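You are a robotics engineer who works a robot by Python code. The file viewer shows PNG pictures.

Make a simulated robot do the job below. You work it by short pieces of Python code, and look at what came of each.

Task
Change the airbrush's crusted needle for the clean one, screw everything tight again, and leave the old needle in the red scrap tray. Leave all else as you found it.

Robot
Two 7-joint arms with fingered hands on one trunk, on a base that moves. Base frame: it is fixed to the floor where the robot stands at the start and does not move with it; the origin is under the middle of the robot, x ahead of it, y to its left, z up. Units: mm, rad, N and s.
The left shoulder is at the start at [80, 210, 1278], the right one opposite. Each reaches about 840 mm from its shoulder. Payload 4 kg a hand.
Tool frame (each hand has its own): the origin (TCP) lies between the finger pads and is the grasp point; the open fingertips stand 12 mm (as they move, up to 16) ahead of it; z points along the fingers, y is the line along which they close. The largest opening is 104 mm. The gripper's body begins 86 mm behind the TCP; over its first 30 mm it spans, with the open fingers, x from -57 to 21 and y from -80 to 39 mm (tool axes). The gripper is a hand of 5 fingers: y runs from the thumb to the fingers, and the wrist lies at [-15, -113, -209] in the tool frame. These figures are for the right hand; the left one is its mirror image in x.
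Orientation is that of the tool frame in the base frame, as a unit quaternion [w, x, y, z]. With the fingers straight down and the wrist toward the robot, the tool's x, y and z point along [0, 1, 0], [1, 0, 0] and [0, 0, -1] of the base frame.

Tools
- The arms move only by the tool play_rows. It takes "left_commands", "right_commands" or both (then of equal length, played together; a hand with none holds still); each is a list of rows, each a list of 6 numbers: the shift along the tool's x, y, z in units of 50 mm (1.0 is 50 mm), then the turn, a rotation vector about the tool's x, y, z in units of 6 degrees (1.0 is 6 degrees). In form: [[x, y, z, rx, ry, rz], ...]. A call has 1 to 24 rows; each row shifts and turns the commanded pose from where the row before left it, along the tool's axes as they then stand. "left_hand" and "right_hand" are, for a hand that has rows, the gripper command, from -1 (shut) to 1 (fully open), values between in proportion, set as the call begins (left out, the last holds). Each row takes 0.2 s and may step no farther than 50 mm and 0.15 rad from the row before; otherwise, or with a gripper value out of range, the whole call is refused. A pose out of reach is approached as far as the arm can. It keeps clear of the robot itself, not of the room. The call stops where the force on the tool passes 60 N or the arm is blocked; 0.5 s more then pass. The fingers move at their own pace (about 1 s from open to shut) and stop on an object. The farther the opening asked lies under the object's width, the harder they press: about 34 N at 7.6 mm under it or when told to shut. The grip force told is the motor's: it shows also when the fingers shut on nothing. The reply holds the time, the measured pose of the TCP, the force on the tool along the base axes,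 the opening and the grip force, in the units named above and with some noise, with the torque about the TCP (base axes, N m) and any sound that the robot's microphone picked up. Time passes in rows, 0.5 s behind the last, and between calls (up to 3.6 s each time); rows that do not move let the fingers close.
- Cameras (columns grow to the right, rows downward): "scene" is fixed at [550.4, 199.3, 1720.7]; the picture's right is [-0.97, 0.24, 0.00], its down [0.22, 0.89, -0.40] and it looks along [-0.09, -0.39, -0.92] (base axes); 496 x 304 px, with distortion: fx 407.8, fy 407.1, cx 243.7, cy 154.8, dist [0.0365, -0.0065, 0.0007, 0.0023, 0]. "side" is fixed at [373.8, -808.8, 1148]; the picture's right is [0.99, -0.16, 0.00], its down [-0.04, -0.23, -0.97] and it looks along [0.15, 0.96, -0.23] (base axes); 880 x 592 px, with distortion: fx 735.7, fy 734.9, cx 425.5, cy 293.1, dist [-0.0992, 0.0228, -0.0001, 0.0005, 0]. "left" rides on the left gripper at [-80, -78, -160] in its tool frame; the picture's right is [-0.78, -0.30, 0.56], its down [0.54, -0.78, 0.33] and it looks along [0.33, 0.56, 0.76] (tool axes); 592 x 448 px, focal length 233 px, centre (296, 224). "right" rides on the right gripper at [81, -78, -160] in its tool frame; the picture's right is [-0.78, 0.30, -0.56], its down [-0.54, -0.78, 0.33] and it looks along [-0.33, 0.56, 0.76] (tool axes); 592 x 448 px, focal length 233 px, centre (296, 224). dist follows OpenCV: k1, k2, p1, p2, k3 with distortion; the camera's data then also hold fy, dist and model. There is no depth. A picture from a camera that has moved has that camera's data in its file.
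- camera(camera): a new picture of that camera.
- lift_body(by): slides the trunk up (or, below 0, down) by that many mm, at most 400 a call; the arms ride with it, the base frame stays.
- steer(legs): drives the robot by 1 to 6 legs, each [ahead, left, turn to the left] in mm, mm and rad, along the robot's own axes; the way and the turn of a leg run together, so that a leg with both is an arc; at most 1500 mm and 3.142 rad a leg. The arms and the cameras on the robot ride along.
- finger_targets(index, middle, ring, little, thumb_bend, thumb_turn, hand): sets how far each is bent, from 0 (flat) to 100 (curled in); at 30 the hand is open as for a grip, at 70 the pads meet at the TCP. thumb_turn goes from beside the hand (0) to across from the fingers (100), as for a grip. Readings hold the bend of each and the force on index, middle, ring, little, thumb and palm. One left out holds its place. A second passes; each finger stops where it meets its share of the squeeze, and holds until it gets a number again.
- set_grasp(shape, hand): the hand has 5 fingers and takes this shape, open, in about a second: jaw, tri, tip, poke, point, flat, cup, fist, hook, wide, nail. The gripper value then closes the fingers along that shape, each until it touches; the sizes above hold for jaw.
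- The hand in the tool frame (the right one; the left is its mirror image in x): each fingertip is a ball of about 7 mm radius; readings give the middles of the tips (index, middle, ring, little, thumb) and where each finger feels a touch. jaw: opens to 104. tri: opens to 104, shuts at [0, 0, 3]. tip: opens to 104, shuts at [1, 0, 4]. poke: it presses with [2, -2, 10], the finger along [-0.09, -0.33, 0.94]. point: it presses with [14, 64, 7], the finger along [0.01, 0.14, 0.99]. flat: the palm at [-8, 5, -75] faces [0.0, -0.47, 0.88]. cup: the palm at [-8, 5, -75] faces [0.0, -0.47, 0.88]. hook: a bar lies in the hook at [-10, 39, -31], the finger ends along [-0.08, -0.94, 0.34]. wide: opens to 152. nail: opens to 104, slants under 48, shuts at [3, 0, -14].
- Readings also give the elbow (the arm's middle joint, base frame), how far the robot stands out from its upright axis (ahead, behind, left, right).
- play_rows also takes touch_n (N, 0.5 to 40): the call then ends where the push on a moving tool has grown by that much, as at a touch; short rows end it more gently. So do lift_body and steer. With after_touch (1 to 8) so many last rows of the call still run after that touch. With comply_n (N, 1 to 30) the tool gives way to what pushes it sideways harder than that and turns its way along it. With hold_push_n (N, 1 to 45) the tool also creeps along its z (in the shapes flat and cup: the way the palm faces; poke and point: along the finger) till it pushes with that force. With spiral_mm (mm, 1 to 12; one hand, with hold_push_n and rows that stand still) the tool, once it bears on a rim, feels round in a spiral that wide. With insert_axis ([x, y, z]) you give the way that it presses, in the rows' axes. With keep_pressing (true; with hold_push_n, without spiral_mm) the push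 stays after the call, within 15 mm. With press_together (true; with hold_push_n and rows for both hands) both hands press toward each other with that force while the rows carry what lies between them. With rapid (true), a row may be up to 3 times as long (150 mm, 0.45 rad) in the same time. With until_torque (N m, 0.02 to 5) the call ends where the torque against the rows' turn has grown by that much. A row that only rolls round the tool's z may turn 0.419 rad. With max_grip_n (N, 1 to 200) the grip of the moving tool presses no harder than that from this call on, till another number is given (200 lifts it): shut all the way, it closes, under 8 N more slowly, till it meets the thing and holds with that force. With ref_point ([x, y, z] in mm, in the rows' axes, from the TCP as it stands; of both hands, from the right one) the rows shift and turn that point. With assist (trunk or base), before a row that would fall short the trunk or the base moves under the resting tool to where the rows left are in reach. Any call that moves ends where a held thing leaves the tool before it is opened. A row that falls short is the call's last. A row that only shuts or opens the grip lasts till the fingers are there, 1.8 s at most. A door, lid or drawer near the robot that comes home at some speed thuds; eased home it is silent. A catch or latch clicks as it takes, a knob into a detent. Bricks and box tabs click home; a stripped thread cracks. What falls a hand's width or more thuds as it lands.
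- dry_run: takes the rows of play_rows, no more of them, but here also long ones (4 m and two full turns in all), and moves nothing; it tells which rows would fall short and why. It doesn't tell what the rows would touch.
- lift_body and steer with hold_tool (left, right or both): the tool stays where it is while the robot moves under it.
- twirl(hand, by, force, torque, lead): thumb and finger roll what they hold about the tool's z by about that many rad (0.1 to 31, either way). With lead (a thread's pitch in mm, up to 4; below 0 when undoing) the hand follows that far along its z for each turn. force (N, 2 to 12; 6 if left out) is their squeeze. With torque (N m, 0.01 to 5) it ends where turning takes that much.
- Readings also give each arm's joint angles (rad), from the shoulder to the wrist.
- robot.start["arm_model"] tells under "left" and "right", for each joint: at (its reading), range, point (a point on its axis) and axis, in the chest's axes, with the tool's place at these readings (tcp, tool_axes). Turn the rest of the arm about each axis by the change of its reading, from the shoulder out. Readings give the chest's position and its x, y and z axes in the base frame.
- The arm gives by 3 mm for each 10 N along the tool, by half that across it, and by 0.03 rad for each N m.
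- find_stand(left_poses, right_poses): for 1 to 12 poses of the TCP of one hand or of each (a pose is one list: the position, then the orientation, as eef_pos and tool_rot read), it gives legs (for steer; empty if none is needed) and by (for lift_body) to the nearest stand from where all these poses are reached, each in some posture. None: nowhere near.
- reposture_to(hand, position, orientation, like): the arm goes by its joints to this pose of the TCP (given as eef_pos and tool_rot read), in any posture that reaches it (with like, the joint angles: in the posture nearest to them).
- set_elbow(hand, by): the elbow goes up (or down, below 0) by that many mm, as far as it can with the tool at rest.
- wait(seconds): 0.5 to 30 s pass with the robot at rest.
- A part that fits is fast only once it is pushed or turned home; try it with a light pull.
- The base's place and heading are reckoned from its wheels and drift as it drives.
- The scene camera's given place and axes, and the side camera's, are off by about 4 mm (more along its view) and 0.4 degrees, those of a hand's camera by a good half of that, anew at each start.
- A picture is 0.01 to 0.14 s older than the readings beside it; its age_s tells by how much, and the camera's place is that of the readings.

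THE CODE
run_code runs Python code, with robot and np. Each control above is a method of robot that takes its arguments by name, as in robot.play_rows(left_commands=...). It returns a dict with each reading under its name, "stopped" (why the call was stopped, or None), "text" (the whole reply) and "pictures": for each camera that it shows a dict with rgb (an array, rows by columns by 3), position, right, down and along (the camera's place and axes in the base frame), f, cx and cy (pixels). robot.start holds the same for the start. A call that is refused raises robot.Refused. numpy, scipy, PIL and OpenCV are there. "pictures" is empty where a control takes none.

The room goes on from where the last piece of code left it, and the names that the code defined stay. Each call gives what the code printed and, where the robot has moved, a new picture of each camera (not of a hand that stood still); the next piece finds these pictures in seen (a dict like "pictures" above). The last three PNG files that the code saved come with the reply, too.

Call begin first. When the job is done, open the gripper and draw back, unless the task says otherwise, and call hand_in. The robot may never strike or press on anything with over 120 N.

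Request:
begin()

```text
The code runs in /workdir/runs/start0.
time: 0.0
left_eef_pos: [571.2, 159.4, 1048.9]
left_tool_rot: [-0.001, 0.707, 0.707, -0.001]
left_contact_force: [-0.3, 0.3, 0.6]
left_torque: [0.0, 0.02, -0.02]
left_opening: 103.8
left_grasp_force: 0.1
left_shape: jaw
left_bend: [30.0, 30.0, 30.0, 30.0, 30.0, 97.0]
left_finger forces: [0.1, 0.1, 0.0, 0.0, 0.0, 0.0]
left_fingertips: [[-5.4, 58.2, 3.2], [10.3, 58.8, 4.2], [28.0, 60.6, -0.1], [42.7, 57.1, -18.7], [-0.4, -59.3, 1.8]]
left_joint angles: [-0.068, 0.696, -0.042, 1.651, -0.038, -1.703, 0.091]
left_elbow: [257.9, 200.0, 1035.1]
right_eef_pos: [406.8, -278.3, 1048.8]
right_tool_rot: [-0.001, 0.707, 0.707, -0.001]
right_contact_force: [-0.1, -0.6, -1.0]
right_torque: [-0.03, -0.02, 0.01]
right_opening: 103.7
right_grasp_force: 0.1
right_shape: jaw
right_bend: [30.0, 30.0, 30.0, 30.0, 30.0, 97.0]
right_finger forces: [0.1, 0.1, 0.0, 0.1, 0.0, 0.0]
right_fingertips: [[5.8, 57.9, 3.3], [-10.9, 59.2, 3.6], [-28.1, 58.9, -0.1], [-43.2, 56.8, -19.2], [0.2, -58.8, 2.2]]
right_joint angles: [-0.129, 0.428, 0.564, 2.231, 0.054, -2.007, -0.422]
right_elbow: [186.3, -185.1, 997.3]
trunk travel left (down, up): [-653.0, 187.0]
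robot x, y, heading: [1.7, -0.9, 0.004]
stands out: [648.0, 270.0, 279.0, 340.0]
chest position: [3.8, -0.2, 1278.9]
chest axes: [[1.0, 0.0, -0.0025], [0.0, 1.0, 0.0002], [0.0025, -0.0002, 1.0]]
at 0 s; pictures: scene, right, left, side
```

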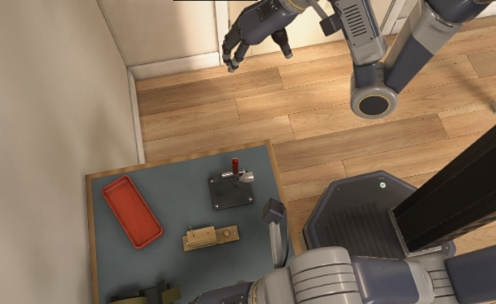

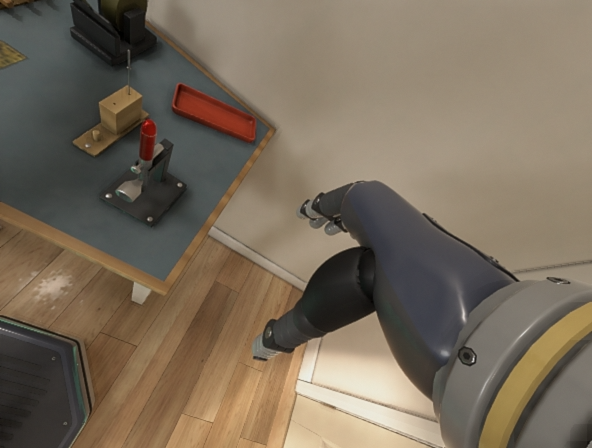

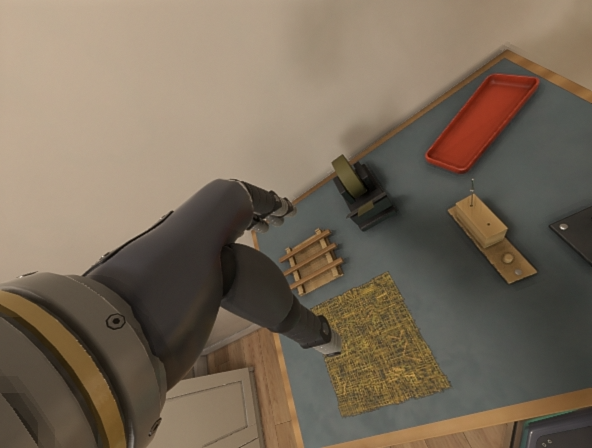

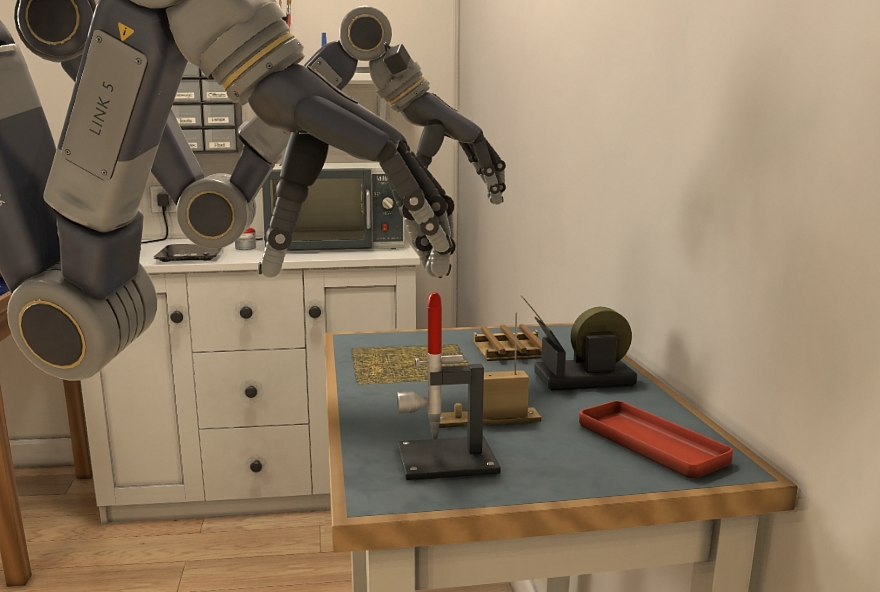

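```python
import numpy as np, cv2, json
from PIL import Image
print(robot.start.keys())
for k,v in robot.start['pictures'].items():
    print(k,{a:(b if a!='rgb' else b.shape) for a,b in v.items()})
print(robot.start['arm_model'])
def zoom(p,box,s,name):
    im=Image.fromarray(p['rgb']).crop(box)
    im=im.resize((int(im.width*s),int(im.height*s)),Image.LANCZOS); im.save(name)
P=robot.start['pictures']
zoom(P['side'],(380,270,580,490),5,'a.png')
zoom(P['right'],(50,30,230,240),5,'b.png')
zoom(P['scene'],(160,140,290,270),7,'c.png')
```

```text
dict_keys(['stopped', 'text', 'time', 'left_eef_pos', 'left_tool_rot', 'left_contact_force', 'left_torque', 'left_opening', 'left_grasp_force', 'left_shape', 'left_bend', 'left_finger forces', 'left_fingertips', 'left_joint angles', 'left_elbow', 'right_eef_pos', 'right_tool_rot', 'right_contact_force', 'right_torque', 'right_opening', 'right_grasp_force', 'right_shape', 'right_bend', 'right_finger forces', 'right_fingertips', 'right_joint angles', 'right_elbow', 'trunk travel left (down, up)', 'robot x, y, heading', 'stands out', 'chest position', 'chest axes', 'pictures', 'arm_model'])
scene {'position': array([ 550.4,  199.3, 1720.7]), 'right': array([-0.9718,  0.2358,  0.    ]), 'down': array([ 0.2163,  0.8912, -0.3988]), 'along': array([-0.0941, -0.3876, -0.917 ]), 'f': 407.8, 'cx': 243.7, 'cy': 154.8, 'fy': 407.1, 'dist': array([ 0.0365, -0.0065,  0.0007,  0.0023,  0.    ]), 'model': 'radial', 'age_s': 0.026, 'rgb': (304, 496, 3)}
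right {'position': array([ 331. , -196.4, 1208.5]), 'right': array([ 0.2955, -0.7767,  0.5561]), 'down': array([-0.7776, -0.5338, -0.3324]), 'along': array([ 0.555 , -0.3342, -0.7617]), 'f': 233.4, 'cx': 296.0, 'cy': 224.0, 'age_s': 0.044, 'rgb': (448, 592, 3)}
left {'position': array([ 492.2,   77.5, 1209.2]), 'right': array([-0.2958, -0.776 , -0.5571]), 'down': array([-0.7768,  0.5349, -0.3326]), 'along': array([ 0.556 ,  0.3343, -0.7609]), 'f': 233.4, 'cx': 296.0, 'cy': 224.0, 'age_s': 0.034, 'rgb': (448, 592, 3)}
side {'position': array([ 373.8, -808.8, 1148. ]), 'right': array([ 0.9874, -0.1584,  0.    ]), 'down': array([-0.0361, -0.2251, -0.9737]), 'along': array([ 0.1542,  0.9614, -0.228 ]), 'f': 735.7, 'cx': 425.5, 'cy': 293.1, 'fy': 734.9, 'dist': array([-0.0992,  0.0228, -0.0001,  0.0005,  0.    ]), 'model': 'radial', 'age_s': 0.049, 'rgb': (592, 880, 3)}
{'left': {'at': [-0.0672, 0.69586, -0.04154, 1.65143, -0.03875, -1.70292, 0.08988], 'range': [[-1.8675, 1.8675], [-1.15192, 2.16421], [-2.56563, 2.56563], [0.03491, 2.56563], [-2.86234, 2.86234], [-2.00713, 2.00713], [-3.00197, 3.00197]], 'point': [[76.7, 210.3, 70.2], [76.8, 210.2, 0.2], [134.6, 206.4, -68.7], [254.1, 199.1, -242.4], [307.9, 191.6, -160.8], [452.1, 173.4, -17.6], [494.4, 173.4, -73.3]], 'axis': [[-0.0025, 0.0002, 1.0], [-0.0672, -0.9977, 0.0], [-0.6415, 0.0432, 0.7659], [-0.0988, -0.9947, -0.0267], [-0.7066, 0.089, -0.7019], [-0.0717, -0.996, -0.0542], [-0.6048, 0.0002, 0.7964]], 'slides': [False, False, False, False, False, False, False], 'tcp': [566.3, 158.4, -226.4], 'tool_axes': [[0.0001, 1.0, -0.0002], [1.0, -0.0001, 0.0037], [0.0037, -0.0002, -1.0]]}, 'right': {'at': [-0.12898, 0.42691, 0.56339, 2.23088, 0.05428, -2.00661, -0.42289], 'range': [[-1.8675, 1.8675], [-1.15192, 2.16421], [-2.56563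, 2.56563], [0.03491, 2.56563], [-2.86234, 2.86234], [-2.00713, 2.00713], [-3.00197, 3.00197]], 'point': [[76.7, -209.7, 70.3], [76.8, -209.8, 0.3], [114.0, -205.0, -81.5], [184.1, -185.2, -279.5], [206.1, -216.6, -189.2], [288.4, -292.6, -18.7], [330.7, -292.5, -74.5]], 'axis': [[0.0025, -0.0002, -1.0], [0.1286, -0.9917, 0.0005], [0.4129, 0.0531, -0.9092], [-0.3728, -0.901, -0.2219], [0.4032, -0.3727, 0.8358], [-0.3268, -0.9117, -0.2488], [0.6046, 0.0007, -0.7965]], 'slides': [False, False, False, False, False, False, False], 'tcp': [402.5, -277.4, -227.5], 'tool_axes': [[-0.0001, 1.0, 0.0008], [1.0, 0.0001, 0.0035], [0.0035, 0.0008, -1.0]]}}
at 0 s; pictures: a.png, b.png, c.png
```

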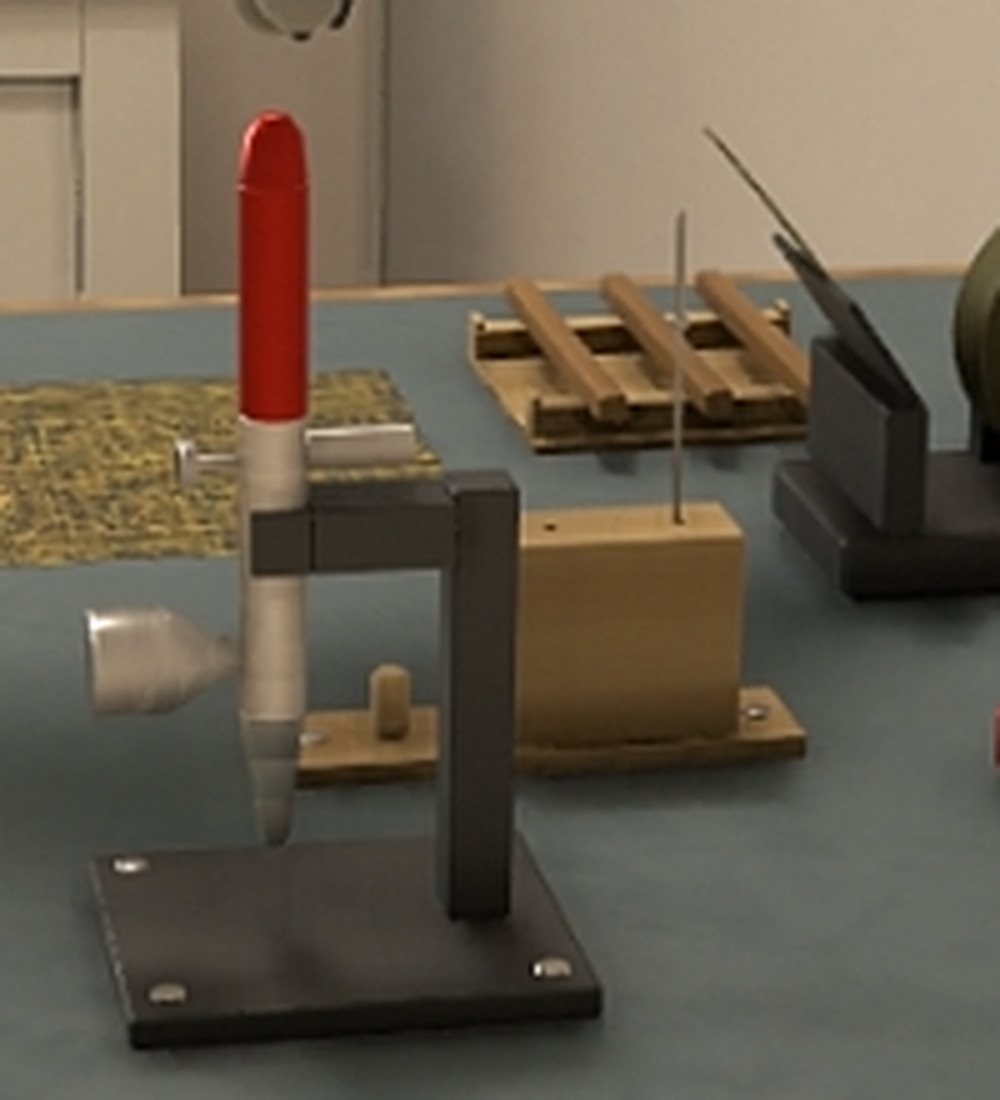

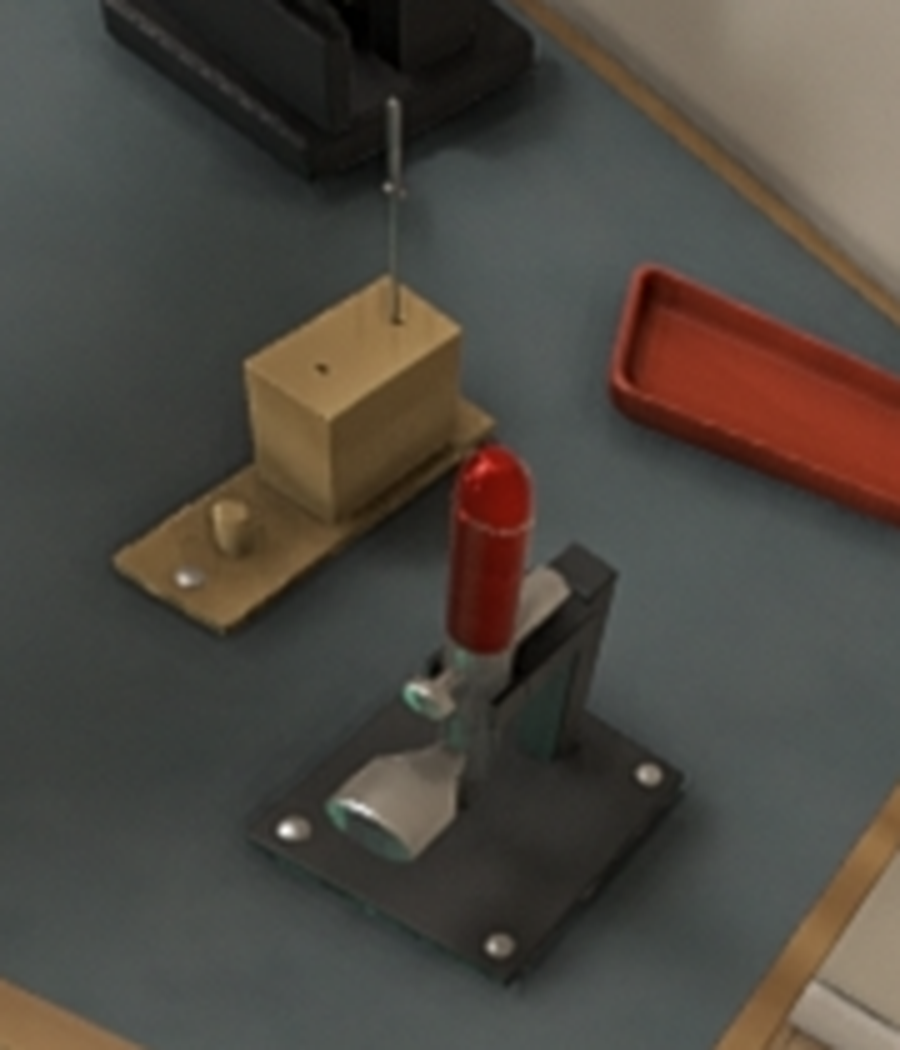

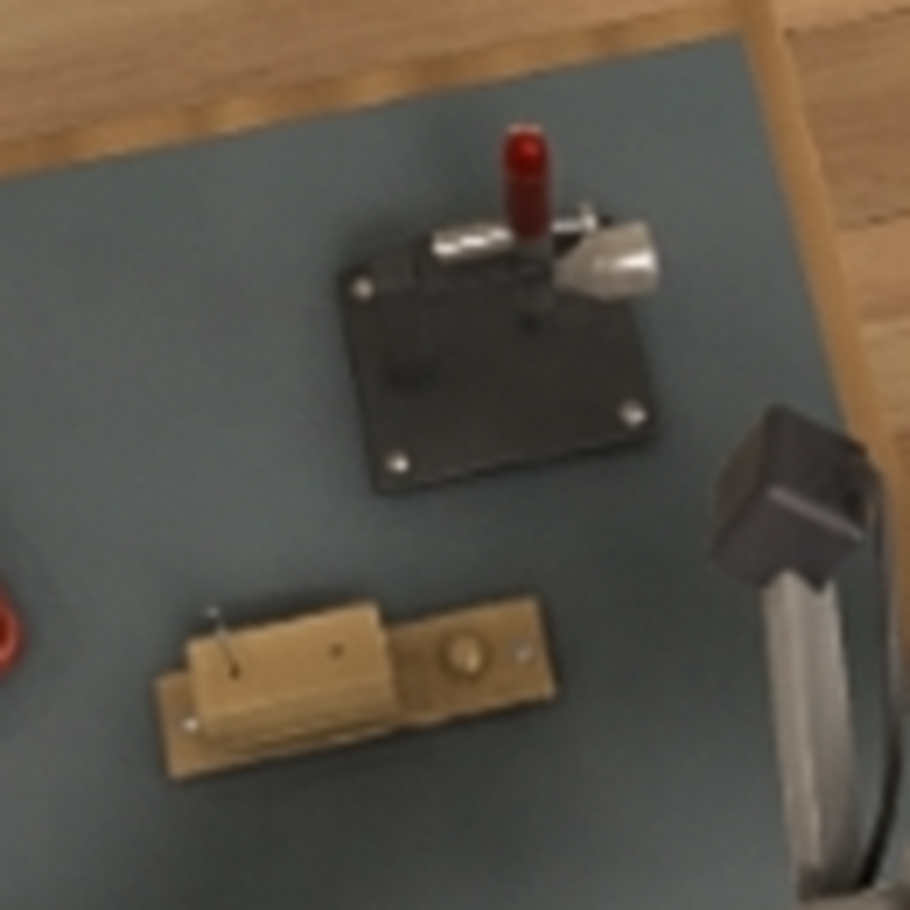

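```python
from scipy.spatial.transform import Rotation as Rot
from scipy.optimize import least_squares
def Kd(p):
    K=np.array([[p['f'],0,p['cx']],[0,p.get('fy',p['f']),p['cy']],[0,0,1.]])
    d=np.array(p.get('dist',np.zeros(5)),float)
    return K,d
def Rc(p): return np.array([p['right'],p['down'],p['along']],float)
def ray(p,uv):
    K,d=Kd(p)
    n=cv2.undistortPoints(np.array([[uv]],float),K,d)[0,0]
    v=Rc(p).T@np.array([n[0],n[1],1.]); return np.array(p['position'],float),v/np.linalg.norm(v)
def proj(p,X):
    K,d=Kd(p); X=np.atleast_2d(np.array(X,float))
    c=(X-p['position'])@Rc(p).T
    uv,_=cv2.projectPoints(c,np.zeros(3),np.zeros(3),K,d); return uv[:,0].squeeze()
def tri(obs):
    A=np.zeros((3,3));b=np.zeros(3)
    for p,uv in obs:
        o,v=ray(p,uv);M=np.eye(3)-np.outer(v,v);A+=M;b+=M@o
    X=np.linalg.solve(A,b)
    return X.round(1),[ (proj(p,X)-np.array(uv)).round(1).tolist() for p,uv in obs]
def onz(p,uv,z):
    o,v=ray(p,uv); return o+v*(z-o[2])/v[2]
S=lambda x,y:(P['side'],(380+x/5-.5,270+y/5-.5))
R_=lambda x,y:(P['right'],(50+x/5-.5,30+y/5-.5))
C=lambda x,y:(P['scene'],(160+x/7-.5,140+y/7-.5))
print('cap top',tri([S(273,112),R_(493,455),C(526,140)]))
print('needle top',tri([S(681,212),R_(394,100),C(212,612)]))
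print('needle hole',tri([S(679,521),R_(397,321),C(235,670)]))
print('empty hole',tri([S(550,526),R_(322,369),C(337,650)]))
print('peg top',tri([S(390,668),R_(229,512),C(466,650)]))
print('screw',tri([S(168,993),R_(499,945)]))
print('screw',tri([S(552,968),R_(649,774),C(363,288)]))
print('screw',tri([S(129,864),R_(293,828),C(633,413)]))
print('screw blk',tri([S(314,739),R_(189,578),C(522,654)]))
zoom(P['left'],(410,60,592,300),5,'a.png')
```

```text
cap top (array([ 495.2, -105.9,  983.6]), [[-0.0, -1.3], [0.3, 1.7], [-0.3, 0.4]])
needle top (array([608.6,  -9. , 932.7]), [[0.3, -0.7], [-0.2, 0.9], [-0.1, 0.1]])
needle hole (array([610.4,  -9.6, 856.9]), [[0.4, -0.7], [0.0, 0.7], [0.0, 0.1]])
empty hole (array([579.3,  -8.6, 856.9]), [[0.5, -0.5], [-0.4, 0.6], [-0.1, -0.0]])
peg top (array([541.1,  -7.3, 822.9]), [[0.3, -0.4], [-0.5, 0.6], [-0.3, -0.0]])
screw (array([ 470.3, -136. ,  807.6]), [[1.3, -0.5], [-0.5, 0.8]])
screw (array([ 548.3, -138.6,  808.9]), [[0.2, -1.2], [-0.1, 1.1], [-0.4, 0.3]])
screw (array([470.1, -74.7, 808.7]), [[0.8, -0.9], [-0.8, 1.4], [-0.5, 0.1]])
screw blk (array([523.7,  -6.1, 805.4]), [[0.8, -0.4], [-1.1, 0.7], [-0.3, -0.2]])
at 0 s; pictures: a.png
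```

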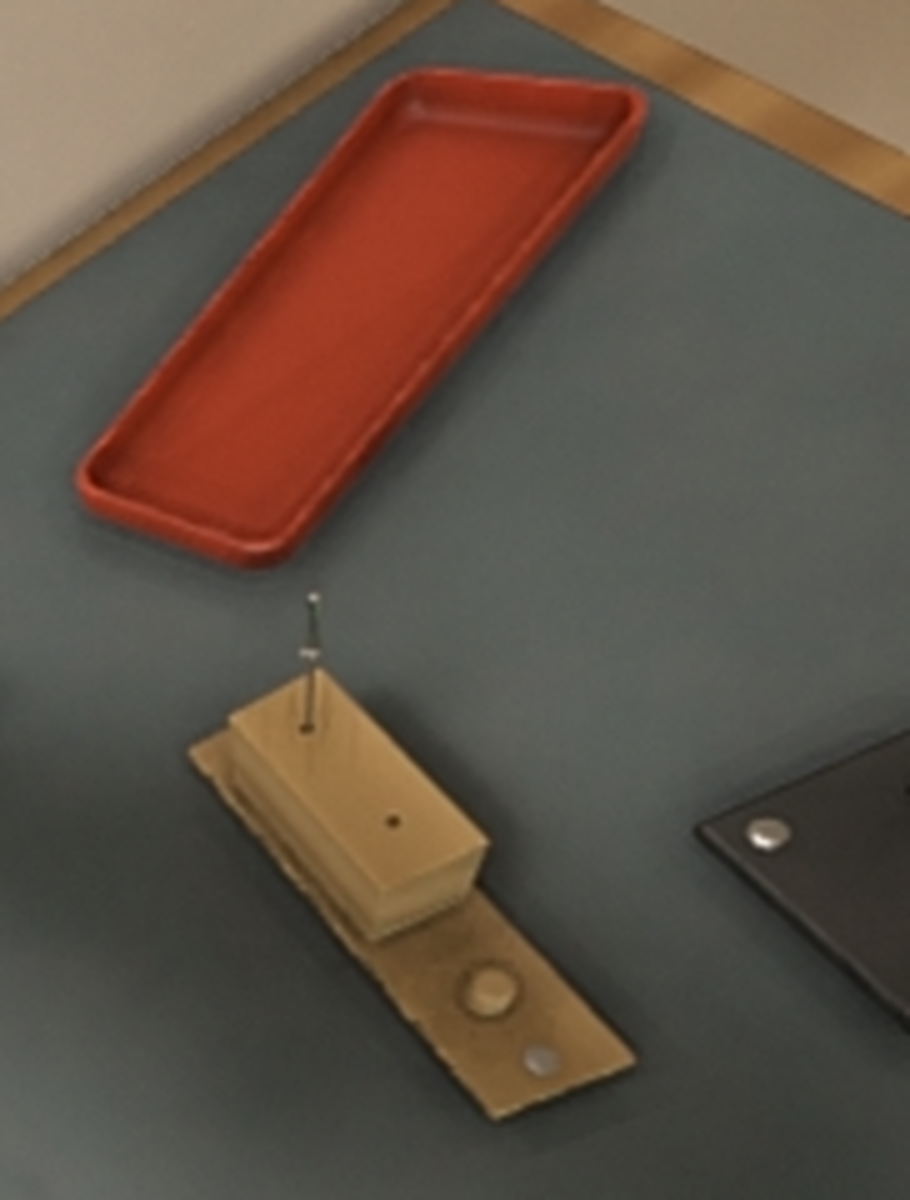

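```python
last=dict(robot.start)
def q2R(q): return Rot.from_quat([q[1],q[2],q[3],q[0]]).as_matrix()
def R2q(R):
    q=Rot.from_matrix(R).as_quat(); return [float(q[3]),float(q[0]),float(q[1]),float(q[2])]
def upd(r):
    global last
    for k,v in r.items():
        if k!='pictures': last[k]=v
    return r
def pose(h): return np.array(last[h+'_eef_pos'],float),q2R(last[h+'_tool_rot'])
RD=np.array([[0,1,0],[1,0,0],[0,0,-1.]]).T
def Rz(a): return Rot.from_euler('z',a,degrees=True).as_matrix()
def Rx(a): return Rot.from_euler('x',a,degrees=True).as_matrix()
def Ry(a): return Rot.from_euler('y',a,degrees=True).as_matrix()
def mkrows(p0,R0,p1,R1,step=30,astep=0.12,n=None):
    rv=Rot.from_matrix(R0.T@R1).as_rotvec()
    if n is None: n=int(max(1,np.ceil(np.linalg.norm(p1-p0)/step),np.ceil(np.linalg.norm(rv)/astep)))
    rows=[];R=R0.copy()
    for i in range(n):
        d=R.T@((p1-p0)/n)
        rows.append([float(x) for x in list(d/50)+list(np.degrees(rv/n)/6)])
        R=R@Rot.from_rotvec(rv/n).as_matrix()
    return rows
def st(h='right',full=False):
    p,R=pose(h)
    print(h,'t',last['time'],'p',p,'zax',R[:,2].round(3),'yax',R[:,1].round(3),'F',last[h+'_contact_force'],'T',last[h+'_torque'],'open',last[h+'_opening'],'grip',last[h+'_grasp_force'],'stop',last.get('stopped'))
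    if full: print('  tips',last[h+'_fingertips'],'ff',last[h+'_finger forces'],'bend',last[h+'_bend'],'j',last[h+'_joint angles'])
def move(h,p1=None,R1=None,step=30,astep=0.12,grip=None,n=None,**kw):
    p0,R0=pose(h)
    p1=p0 if p1 is None else np.array(p1,float); R1=R0 if R1 is None else R1
    rows=mkrows(p0,R0,p1,R1,step,astep,n)
    for i in range(0,len(rows),24):
        a={h+'_commands':rows[i:i+24]}
        if grip is not None: a[h+'_hand']=grip
        r=upd(robot.play_rows(**a,**kw))
        if r['stopped']: break
    return r
def dry(h,p1,R1):
    p0,R0=pose(h)
    r=robot.dry_run(**{h+'_commands':mkrows(p0,R0,np.array(p1,float),R1,50,0.15)[:24]})
    return r['text']
r=upd(robot.set_grasp(shape='tip',hand='right')); print(r['text'])
print(dry('right',[495,-106,1030],RD))
print(dry('right',[495,-106,975],RD))
print(dry('right',[495,-106,1110],RD))
c=robot.camera(camera='side'); print(c.keys(), c['text'])
```

```text
time: 0.9
left_eef_pos: [571.3, 159.4, 1049.3]
left_tool_rot: [-0.001, 0.707, 0.707, -0.001]
left_contact_force: [0.4, -0.7, -1.3]
left_torque: [-0.03, 0.03, -0.02]
left_opening: 103.8
left_grasp_force: 0.1
left_shape: jaw
left_bend: [30.0, 30.0, 30.0, 30.0, 30.0, 97.0]
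left_finger forces: [0.1, 0.1, 0.0, 0.1, 0.1, 0.0]
left_fingertips: [[-5.4, 58.2, 3.2], [10.3, 58.8, 4.2], [28.0, 60.6, -0.1], [42.7, 57.1, -18.7], [-0.4, -59.3, 1.8]]
left_joint angles: [-0.068, 0.698, -0.042, 1.649, -0.038, -1.705, 0.089]
left_elbow: [256.1, 200.7, 1037.4]
right_eef_pos: [406.9, -278.3, 1049.3]
right_tool_rot: [-0.001, 0.707, 0.707, -0.001]
right_contact_force: [0.2, -0.2, 0.5]
right_torque: [-0.01, -0.01, 0.02]
right_opening: 103.1
right_grasp_force: 0.1
right_shape: tip
right_bend: [31.0, 90.0, 92.0, 92.0, 30.0, 97.0]
right_finger forces: [0.0, 0.0, 0.0, 0.0, 0.1, 0.1]
right_fingertips: [[0.6, 57.6, 3.2], [-9.1, -3.5, -42.3], [-24.9, -9.2, -50.7], [-36.9, -9.5, -55.8], [0.2, -58.8, 2.2]]
right_joint angles: [-0.127, 0.429, 0.562, 2.231, 0.052, -2.009, -0.422]
right_elbow: [186.3, -185.1, 997.3]
trunk travel left (down, up): [-653.0, 187.0]
robot x, y, heading: [1.7, -0.9, 0.004]
stands out: [648.0, 270.0, 279.0, 340.0]
chest position: [3.7, -0.2, 1278.9]
chest axes: [[1.0, 0.0, -0.0024], [0.0, 1.0, 0.0002], [0.0024, -0.0002, 1.0]]
every row is in reach
right fingertips at the last pose, as now bent (base frame): [[553.0, -104.0, 1027.0], [490.0, -114.0, 1072.0], [486.0, -130.0, 1080.0], [485.0, -142.0, 1086.0], [436.0, -105.0, 1028.0]]
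every row is in reach
right fingertips at the last pose, as now bent (base frame): [[553.0, -104.0, 972.0], [491.0, -114.0, 1017.0], [487.0, -130.0, 1025.0], [486.0, -142.0, 1031.0], [436.0, -105.0, 973.0]]
every row is in reach
right fingertips at the last pose, as now bent (base frame): [[553.0, -104.0, 1107.0], [490.0, -114.0, 1152.0], [486.0, -130.0, 1160.0], [485.0, -142.0, 1166.0], [436.0, -105.0, 1108.0]]
dict_keys(['stopped', 'text', 'taken', 'pictures']) taken
at 1 s; pictures: scene, side
```

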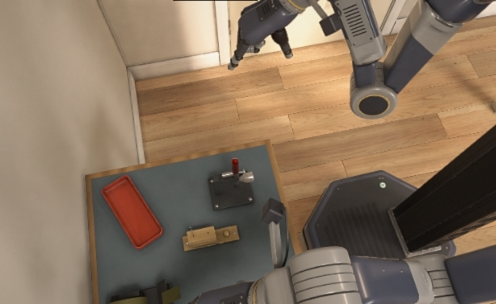

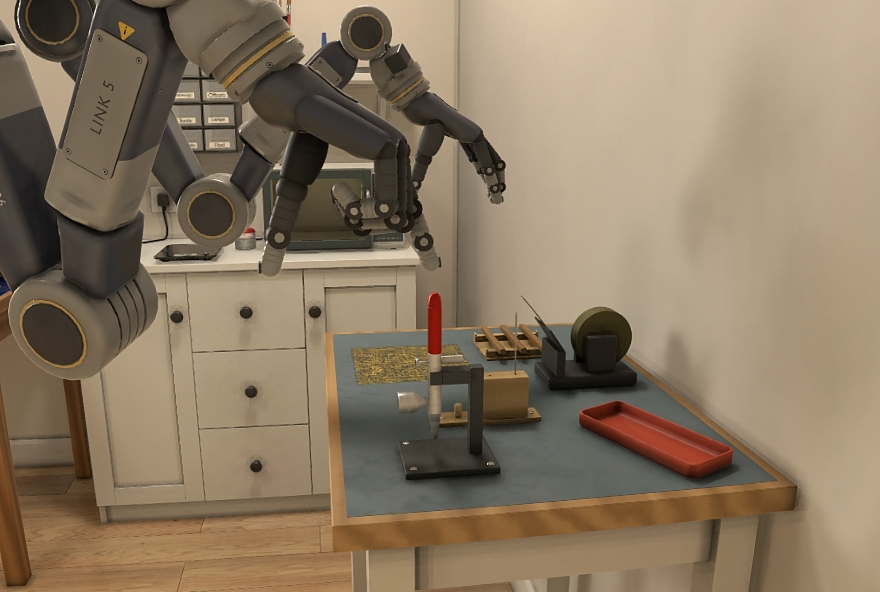

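```python
def cam(n): return robot.camera(camera=n)['pictures'][n]
def crop3(p,X,half,s,name=None,marks=[],asp=1.0):
    u,v=proj(p,X); box=(int(u-half),int(v-half*asp),int(u+half),int(v+half*asp))
    im=Image.fromarray(p['rgb']).crop(box); im=im.resize((int(im.width*s),int(im.height*s)),Image.BICUBIC)
    a=np.array(im)
    for M in marks:
        m=(proj(p,M)-box[:2]+.5)*s
        cv2.drawMarker(a,(int(m[0]),int(m[1])),(0,255,0),cv2.MARKER_CROSS,12,1)
    if name: Image.fromarray(a).save(name)
    print(name,'box',box,'s',s)
    return a,box
r=move('right',[495,-106,1049],RD,grip=-0.3); st(full=True)
r=move('right',[495,-106,1010],RD); st(full=True)
print(r['pictures'].keys())
pr=cam('right');ps=cam('side')
crop3(pr,[495,-106,970],70,6,'a.png',[[495.2,-105.9,983.6]])
crop3(ps,[495,-106,970],70,6,'b.png',[[495.2,-105.9,983.6]])
```

```text
right t 3.4 p [ 496.5 -105.7 1049. ] zax [-0.003  0.    -1.   ] yax [ 1.     0.    -0.003] F [0.5, -0.5, 0.3] T [0.02, 0.02, 0.0] open 33.6 grip 0.0 stop None
  tips [[-0.3, 26.1, 3.9], [-8.7, -4.3, -47.0], [-24.8, -6.9, -55.8], [-36.0, -8.7, -61.5], [1.1, -25.5, 3.0]] ff [0.0, 0.0, 0.0, 0.0, 0.0, 0.0] bend [55.0, 93.0, 95.0, 96.0, 57.0, 100.0] j [-0.501, 0.571, 0.262, 1.911, -0.288, -1.812, 0.07]
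right t 4.3 p [ 493.2 -105.3 1009.9] zax [ 0.007 -0.001 -1.   ] yax [1.    0.    0.007] F [0.1, 0.1, -0.5] T [0.0, -0.01, 0.08] open 33.6 grip 0.1 stop None
  tips [[-0.3, 26.1, 3.9], [-8.7, -4.3, -47.0], [-24.8, -6.9, -55.8], [-36.0, -8.7, -61.5], [1.1, -25.5, 3.0]] ff [0.0, 0.1, 0.1, 0.1, 0.0, 0.0] bend [55.0, 93.0, 95.0, 96.0, 57.0, 100.0] j [-0.517, 0.443, 0.272, 1.908, -0.258, -1.684, 0.115]
dict_keys([])
a.png box (198, 204, 338, 344) s 6
b.png box (363, 233, 503, 373) s 6
at 4 s; pictures: scene, right, side, a.png, b.png
```

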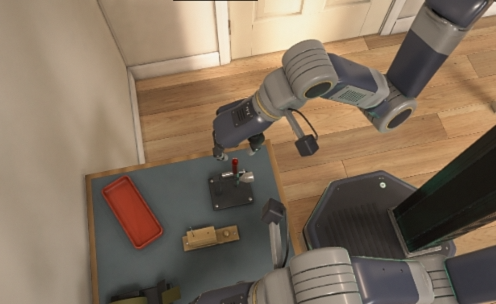

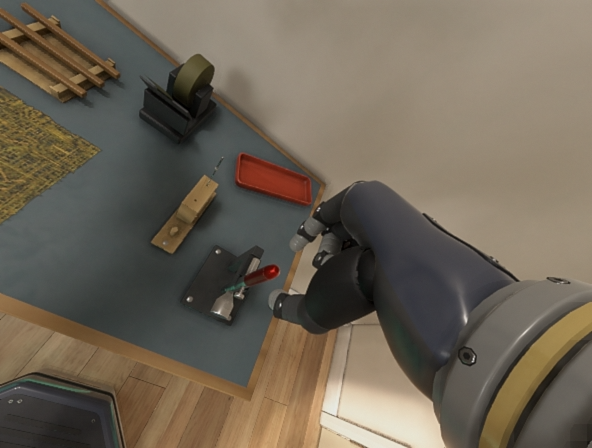

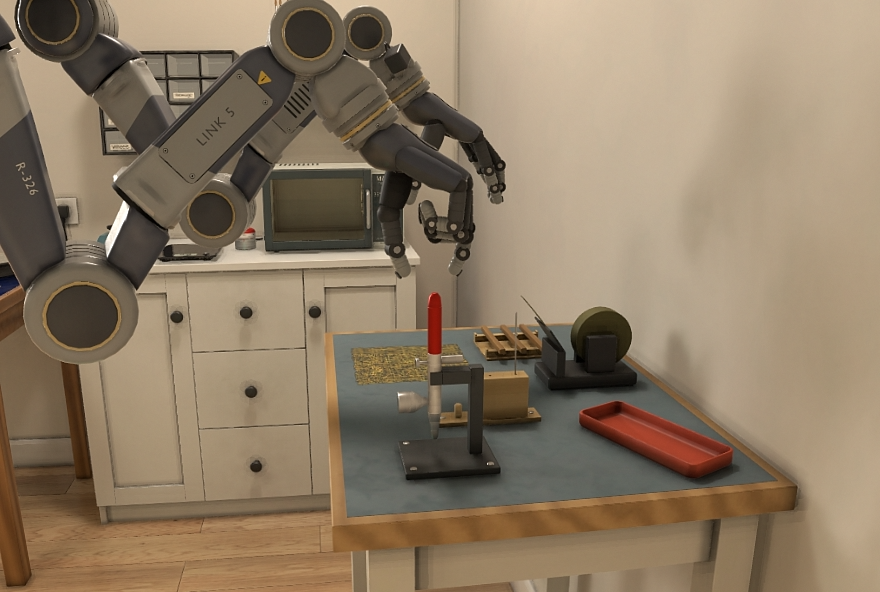

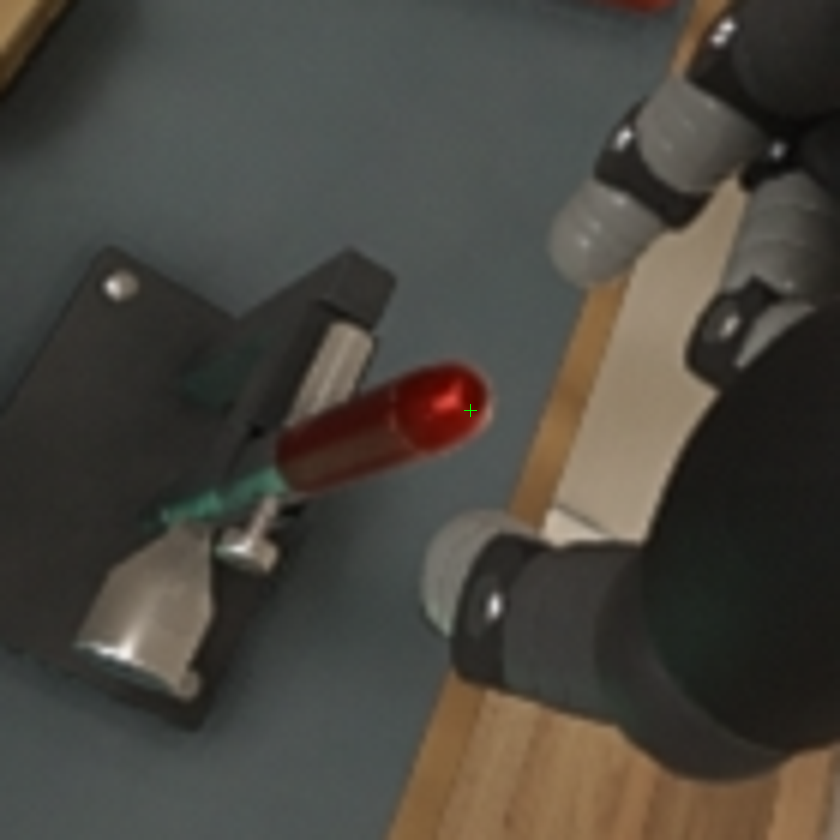

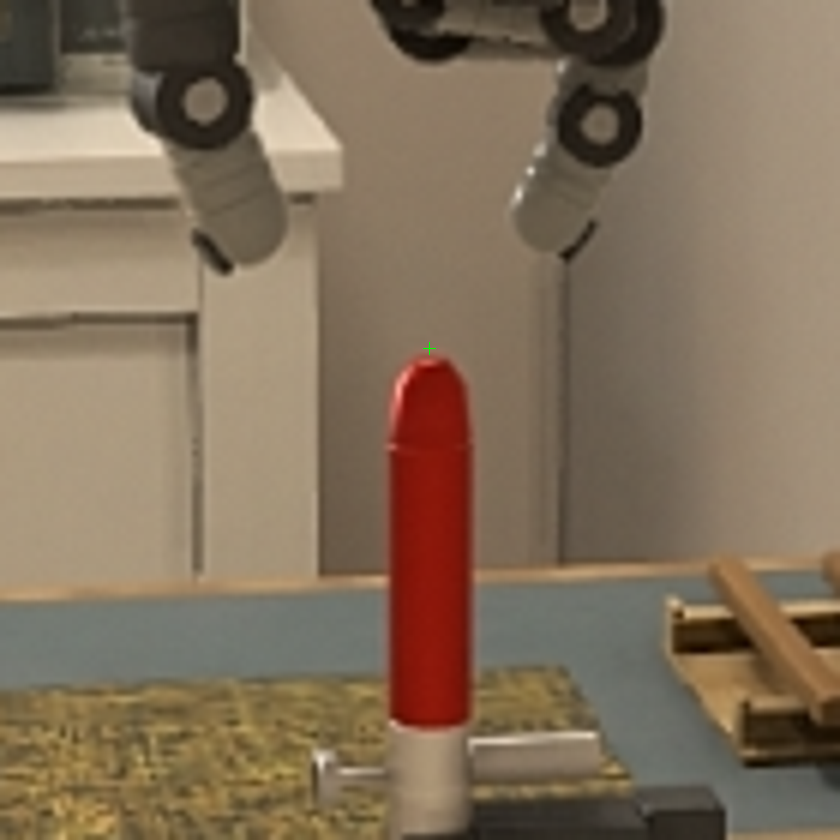

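```python
shots=[]
def shot(h,navg=3,side=True):
    ps=[];Rs=[]
    r=upd(robot.wait(seconds=0.5)); p,R=pose(h)
    ims=[cam(h) for i in range(navg)]
    d=dict(ims[-1]); d['rgb']=np.mean([i['rgb'].astype(float) for i in ims],0).round().astype(np.uint8)
    d['tcp']=p;d['R']=R;d['h']=h;d['tips']=np.array(last[h+'_fingertips']); d['allpos']=[i['position'] for i in ims]
    if side: d['side']=cam('side')
    return d
s=shot('right');shots.append(s);print(s['allpos'],s['tcp'])
print(s['R'].T@(s['position']-s['tcp']), (Rc(s)@s['R']).round(4))
for pos,Rr in [([495,-106,1030],RD),([495,-106,1030],Rz(35)@RD),([520,-106,1030],Rz(70)@RD),([580,-90,1030],Rz(45)@RD),([600,-130,1020],Rz(10)@RD),([520,-150,1030],Rz(-15)@RD)]:
    t=dry('right',pos,Rr); print(t.split('\n')[0])
    if not t.startswith('every'): continue
    move('right',pos,Rr); s=shot('right'); shots.append(s); st()
for i in range(3): Image.fromarray(shots[2+i]['rgb']).save('abc'[i]+'.png')
```

```text
[array([ 414.7,  -24.9, 1170.8]), array([ 414.7,  -24.9, 1170.8]), array([ 414.7,  -24.9, 1170.8])] [ 493.1 -105.3 1010.2]
[  80.17237342  -77.26186708 -161.26398989] [[-0.7755  0.2971 -0.5571]
 [-0.5353 -0.7772  0.3309]
 [-0.3346  0.5548  0.7617]]
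every row is in reach
right t 5.9 p [ 495.  -106.4 1030. ] zax [-0.006  0.    -1.   ] yax [ 1.     0.    -0.006] F [-0.4, 0.4, 0.2] T [0.0, -0.01, 0.0] open 33.6 grip 0.1 stop None
every row is in reach
right t 8.0 p [ 495.5 -106.1 1029.1] zax [-0.001  0.007 -1.   ] yax [0.822 0.57  0.003] F [-0.5, -0.2, 0.0] T [0.02, -0.01, -0.03] open 33.6 grip 0.1 stop None
every row is in reach
right t 10.3 p [ 519.3 -105.9 1031.5] zax [ 0.003 -0.005 -1.   ] yax [ 0.339  0.941 -0.003] F [0.4, 0.7, -0.3] T [-0.03, -0.01, 0.04] open 33.6 grip 0.1 stop None
every row is in reach
right t 12.1 p [ 580.6  -89.4 1030.1] zax [ 0.002 -0.001 -1.   ] yax [0.705 0.709 0.001] F [0.0, -0.8, -0.9] T [0.03, 0.01, 0.02] open 33.6 grip 0.0 stop None
every row is in reach
right t 14.2 p [ 599.9 -129.8 1019.1] zax [ 0.004  0.002 -1.   ] yax [0.985 0.17  0.004] F [0.3, 0.3, -0.5] T [0.04, 0.01, 0.03] open 33.6 grip 0.1 stop None
every row is in reach
right t 16.0 p [ 519.7 -150.1 1030.8] zax [-0.005 -0.006 -1.   ] yax [ 0.965 -0.261 -0.003] F [-0.3, 0.9, -0.8] T [0.0, 0.01, -0.01] open 33.6 grip 0.2 stop None
at 16 s; pictures: scene, right, side, a.png, b.png, c.png
```

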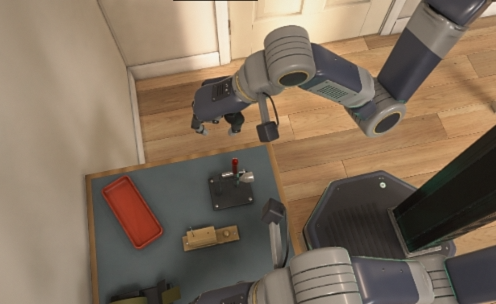

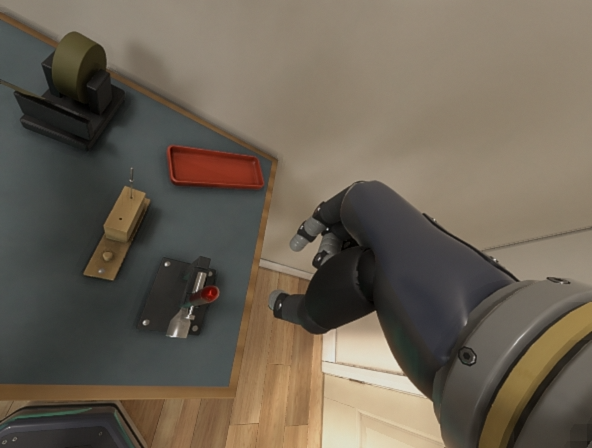

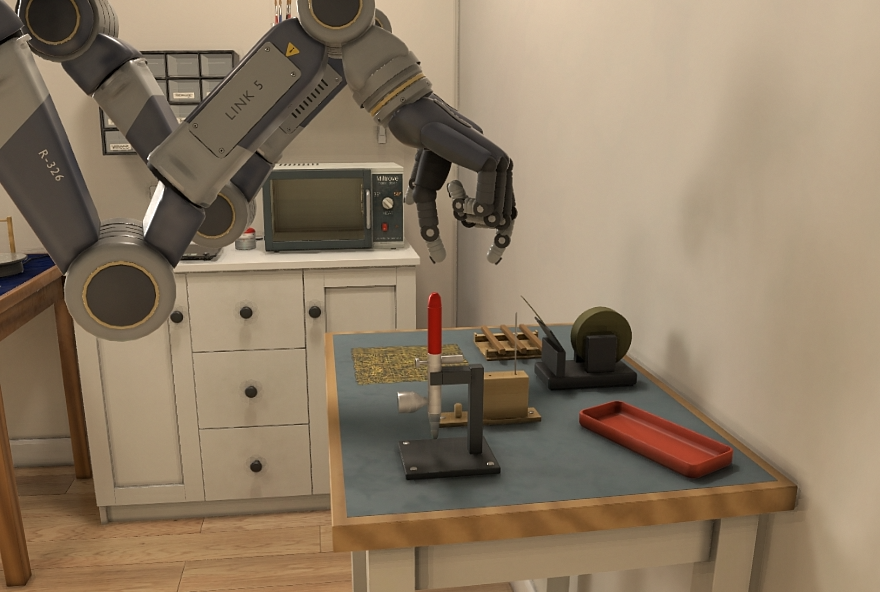

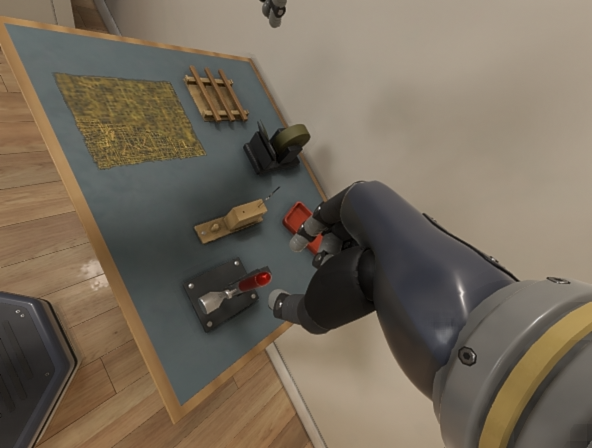

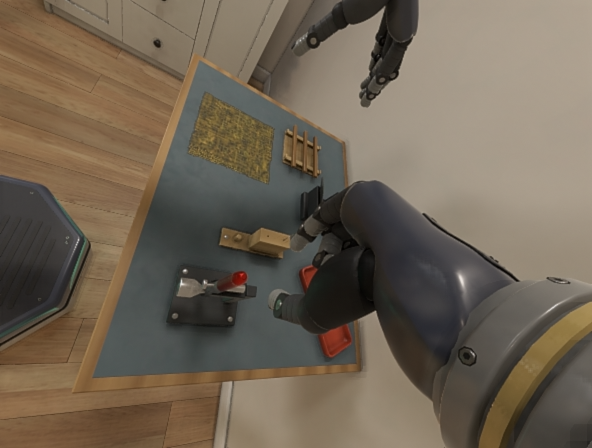

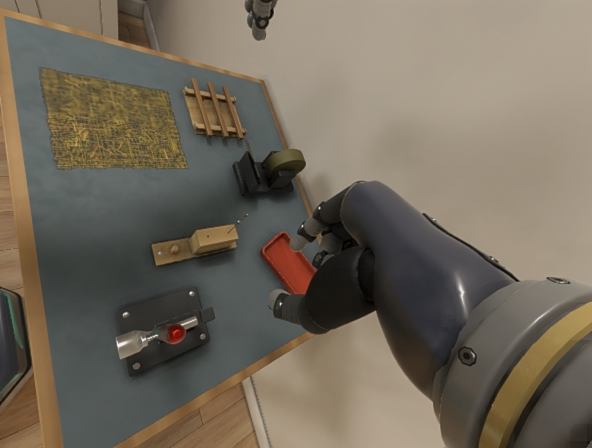

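```python
for s in shots:
    print((s['R'].T@(s['position']-s['tcp'])).round(2), np.degrees(Rot.from_matrix((Rc(s)@s['R'])@(Rc(shots[0])@shots[0]['R']).T).as_rotvec()).round(2))
# blob features: bright screws, dark holes
feat0={'s1':[470.3,-136,808],'s2':[548.3,-138.6,808.9],'s3':[470.1,-74.7,808.7],'s4':[550,-76,808.7],'sb':[523.7,-6.1,805.4],'he':[579.3,-8.6,856.9],'hn':[610.4,-9.6,856.9],'nt':[608.6,-9,932.7]}
def sheet(shs,feats,half=10,s=6,name='a.png'):
    rows=[]
    for sh in shs:
        row=[]
        for k,X in feats.items():
            u,v=proj(sh,X); box=(int(round(u))-half,int(round(v))-half,int(round(u))+half,int(round(v))+half)
            a=np.array(Image.fromarray(sh['rgb']).crop(box).resize((2*half*s,2*half*s),Image.BICUBIC))
            m=(np.array([u,v])-box[:2]+.5)*s
            cv2.circle(a,(int(m[0]),int(m[1])),1,(0,255,0),-1)
            a[0]=0;a[:,0]=0
            row.append(a)
        rows.append(np.hstack(row))
    Image.fromarray(np.vstack(rows)).save(name)
sheet(shots,feat0)
```

```text
[  80.17  -77.26 -161.26] [-0.  0. -0.]
[  80.5   -76.61 -160.07] [-0.07 -0.07 -0.03]
[  79.96  -76.5  -160.26] [ 0.04 -0.09  0.04]
[  79.63  -76.02 -158.82] [-0.04 -0.03  0.04]
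[  78.86  -76.56 -159.6 ] [ 0.02 -0.02  0.02]
[  79.58  -77.61 -160.56] [ 0.   -0.01 -0.08]
[  81.47  -76.   -160.87] [-0.11 -0.02  0.01]
at 16 s; pictures: a.png
```

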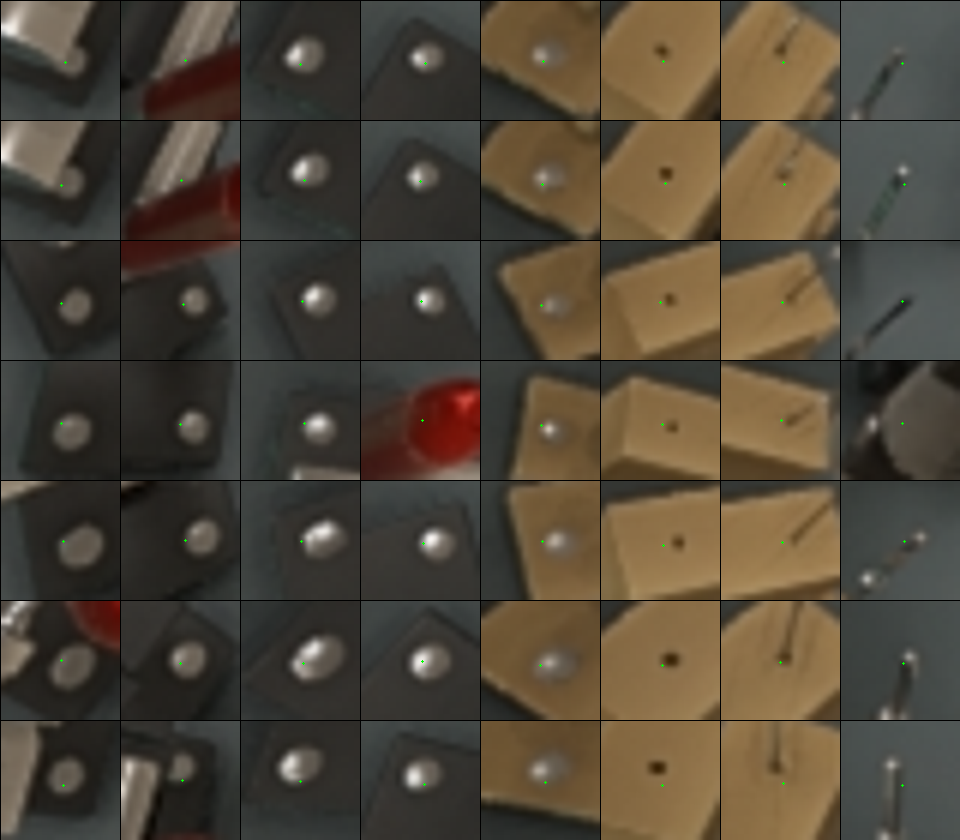

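```python
man=[{'s3':(305,55),'s4':(427,57),'sb':(548,54),'he':(662,51),'hn':(781,49)},
{'s3':(310,170),'s4':(423,176),'sb':(549,177),'he':(666,174),'hn':(783,175),'nt':(903,171)},
{'s1':(75,305),'s2':(195,300),'s3':(319,299),'s4':(430,300),'sb':(555,305),'he':(670,299),'hn':(789,300)},
{'s1':(72,431),'s2':(193,426),'s3':(320,427),'sb':(552,430),'he':(672,426),'hn':(789,422)},
{'s1':(81,546),'s2':(202,537),'s3':(323,538),'s4':(436,542),'sb':(558,541),'he':(678,542),'hn':(794,541),'nt':(921,537)},
{'s1':(73,666),'s2':(188,659),'s3':(318,657),'s4':(431,662),'sb':(556,664),'he':(671,660),'hn':(785,658),'nt':(910,657)},
{'s1':(66,775),'s3':(301,765),'s4':(423,775),'sb':(549,769),'he':(657,768),'hn':(776,768),'nt':(892,764)}]
keys=list(feat0); obs=[]
for i,m in enumerate(man):
    for k,(x,y) in m.items():
        j=keys.index(k);u,v=proj(shots[i],feat0[k])
        obs.append((i,k,np.array([round(u)-10+(x-120*j+.5)/6-.5,round(v)-10+(y-120*i+.5)/6-.5])))
sift=cv2.SIFT_create(contrastThreshold=0.02)
kp=[]
for s in shots:
    g=cv2.resize(cv2.cvtColor(s['rgb'],cv2.COLOR_RGB2GRAY),None,fx=2,fy=2,interpolation=cv2.INTER_CUBIC)
    k,d=sift.detectAndCompute(g,None); kp.append((np.array([(np.array(a.pt)-0.25+.5)/2-.5 for a in k]),d))
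pairs=[]
for i in range(len(shots)):
    for j in range(i+1,len(shots)):
        if np.linalg.norm(shots[i]['position']-shots[j]['position'])<40: continue
        ms=cv2.BFMatcher().knnMatch(kp[i][1],kp[j][1],k=2);n=0
        for a,b in ms:
            if a.distance<0.7*b.distance:
                u1,u2=kp[i][0][a.queryIdx],kp[j][0][a.trainIdx]
                if np.linalg.norm(u1-u2)<3: continue
                X,e=tri([(shots[i],u1),(shots[j],u2)])
                if np.abs(e).max()<2.5 and -100<X[2]<1000: pairs.append((i,j,u1,u2));n+=1
print(len(pairs))
T0=np.array([81,-78,-160.]); C0=Rc(shots[0])@shots[0]['R']
C0=Rot.from_matrix([Rc(s)@s['R'] for s in shots]).mean().as_matrix()
def campose(s,x,mode):
    dR=Rot.from_rotvec(x[3:6]).as_matrix()
    if mode==0: R=Rc(s); c=s['position']+R.T@x[:3]
    else: R=C0@s['R'].T; c=s['tcp']+s['R']@T0+R.T@x[:3]
    return c,dR@R
def resid(x,mode,parts=False):
    cp=[campose(s,x,mode) for s in shots]; r=[];r2=[]
    for i,k,uv in obs:
        X=x[6+3*keys.index(k):9+3*keys.index(k)];c,R=cp[i];q=R@(X-c)
        r+=list(q[:2]/q[2]*233.4+[296-.5*HALF,224-.5*HALF]-uv)
    for i,j,u1,u2 in pairs:
        a=cp[i][1].T@np.r_[(u1-[296-.5*HALF,224-.5*HALF])/233.4,1];b=cp[j][1].T@np.r_[(u2-[296-.5*HALF,224-.5*HALF])/233.4,1];t=cp[j][0]-cp[i][0]
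        n1=cp[j][1]@np.cross(t,a);n2=cp[i][1]@np.cross(t,b)
        r2.append(233.4*np.dot(np.cross(t,a),b)/np.sqrt(n1[0]**2+n1[1]**2+n2[0]**2+n2[1]**2))
    if parts: return np.array(r),np.array(r2)
    return np.r_[r,np.array(r2)*0.6,x[:3]/2*0.3,x[3:6]/0.004*0.3]
HALF=1
for mode in (0,1):
    x0=np.r_[np.zeros(6),np.ravel([feat0[k] for k in keys])]
    o=least_squares(resid,x0,args=(mode,),loss='soft_l1',f_scale=0.4,x_scale=np.r_[np.ones(3),np.ones(3)*.002,np.ones(24)])
    a,b=resid(o.x,mode,True)
    print(mode,o.cost,a.std(),np.median(abs(b)),o.x[:3].round(2),np.degrees(o.x[3:6]).round(2))
    print({k:o.x[6+3*i:9+3*i].round(1).tolist() for i,k in enumerate(keys)})
```

```text
1663
0 73.35015531348601 0.2943698083463804 0.20162175648689099 [-53.95  30.79  74.92] [-0.07  0.04 -0.38]
{'s1': [473.5, -135.7, 713.2], 's2': [551.9, -137.3, 713.7], 's3': [474.6, -73.7, 713.2], 's4': [553.4, -75.4, 713.3], 'sb': [528.2, -5.9, 710.0], 'he': [584.0, -7.3, 760.1], 'hn': [615.1, -8.2, 759.6], 'nt': [613.2, -7.7, 836.3]}
1 89.22551437132552 0.34944158953244825 0.36400823057681325 [-2.87  1.35  5.69] [-0.32  0.22  0.08]
{'s1': [472.0, -136.7, 800.7], 's2': [551.4, -137.8, 801.1], 's3': [472.7, -74.0, 801.4], 's4': [551.5, -74.8, 803.1], 'sb': [525.7, -5.5, 799.1], 'he': [582.0, -6.2, 848.9], 'hn': [613.3, -6.8, 848.2], 'nt': [611.3, -6.3, 925.6]}
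at 16 s; pictures: none, as the robot has not moved
```

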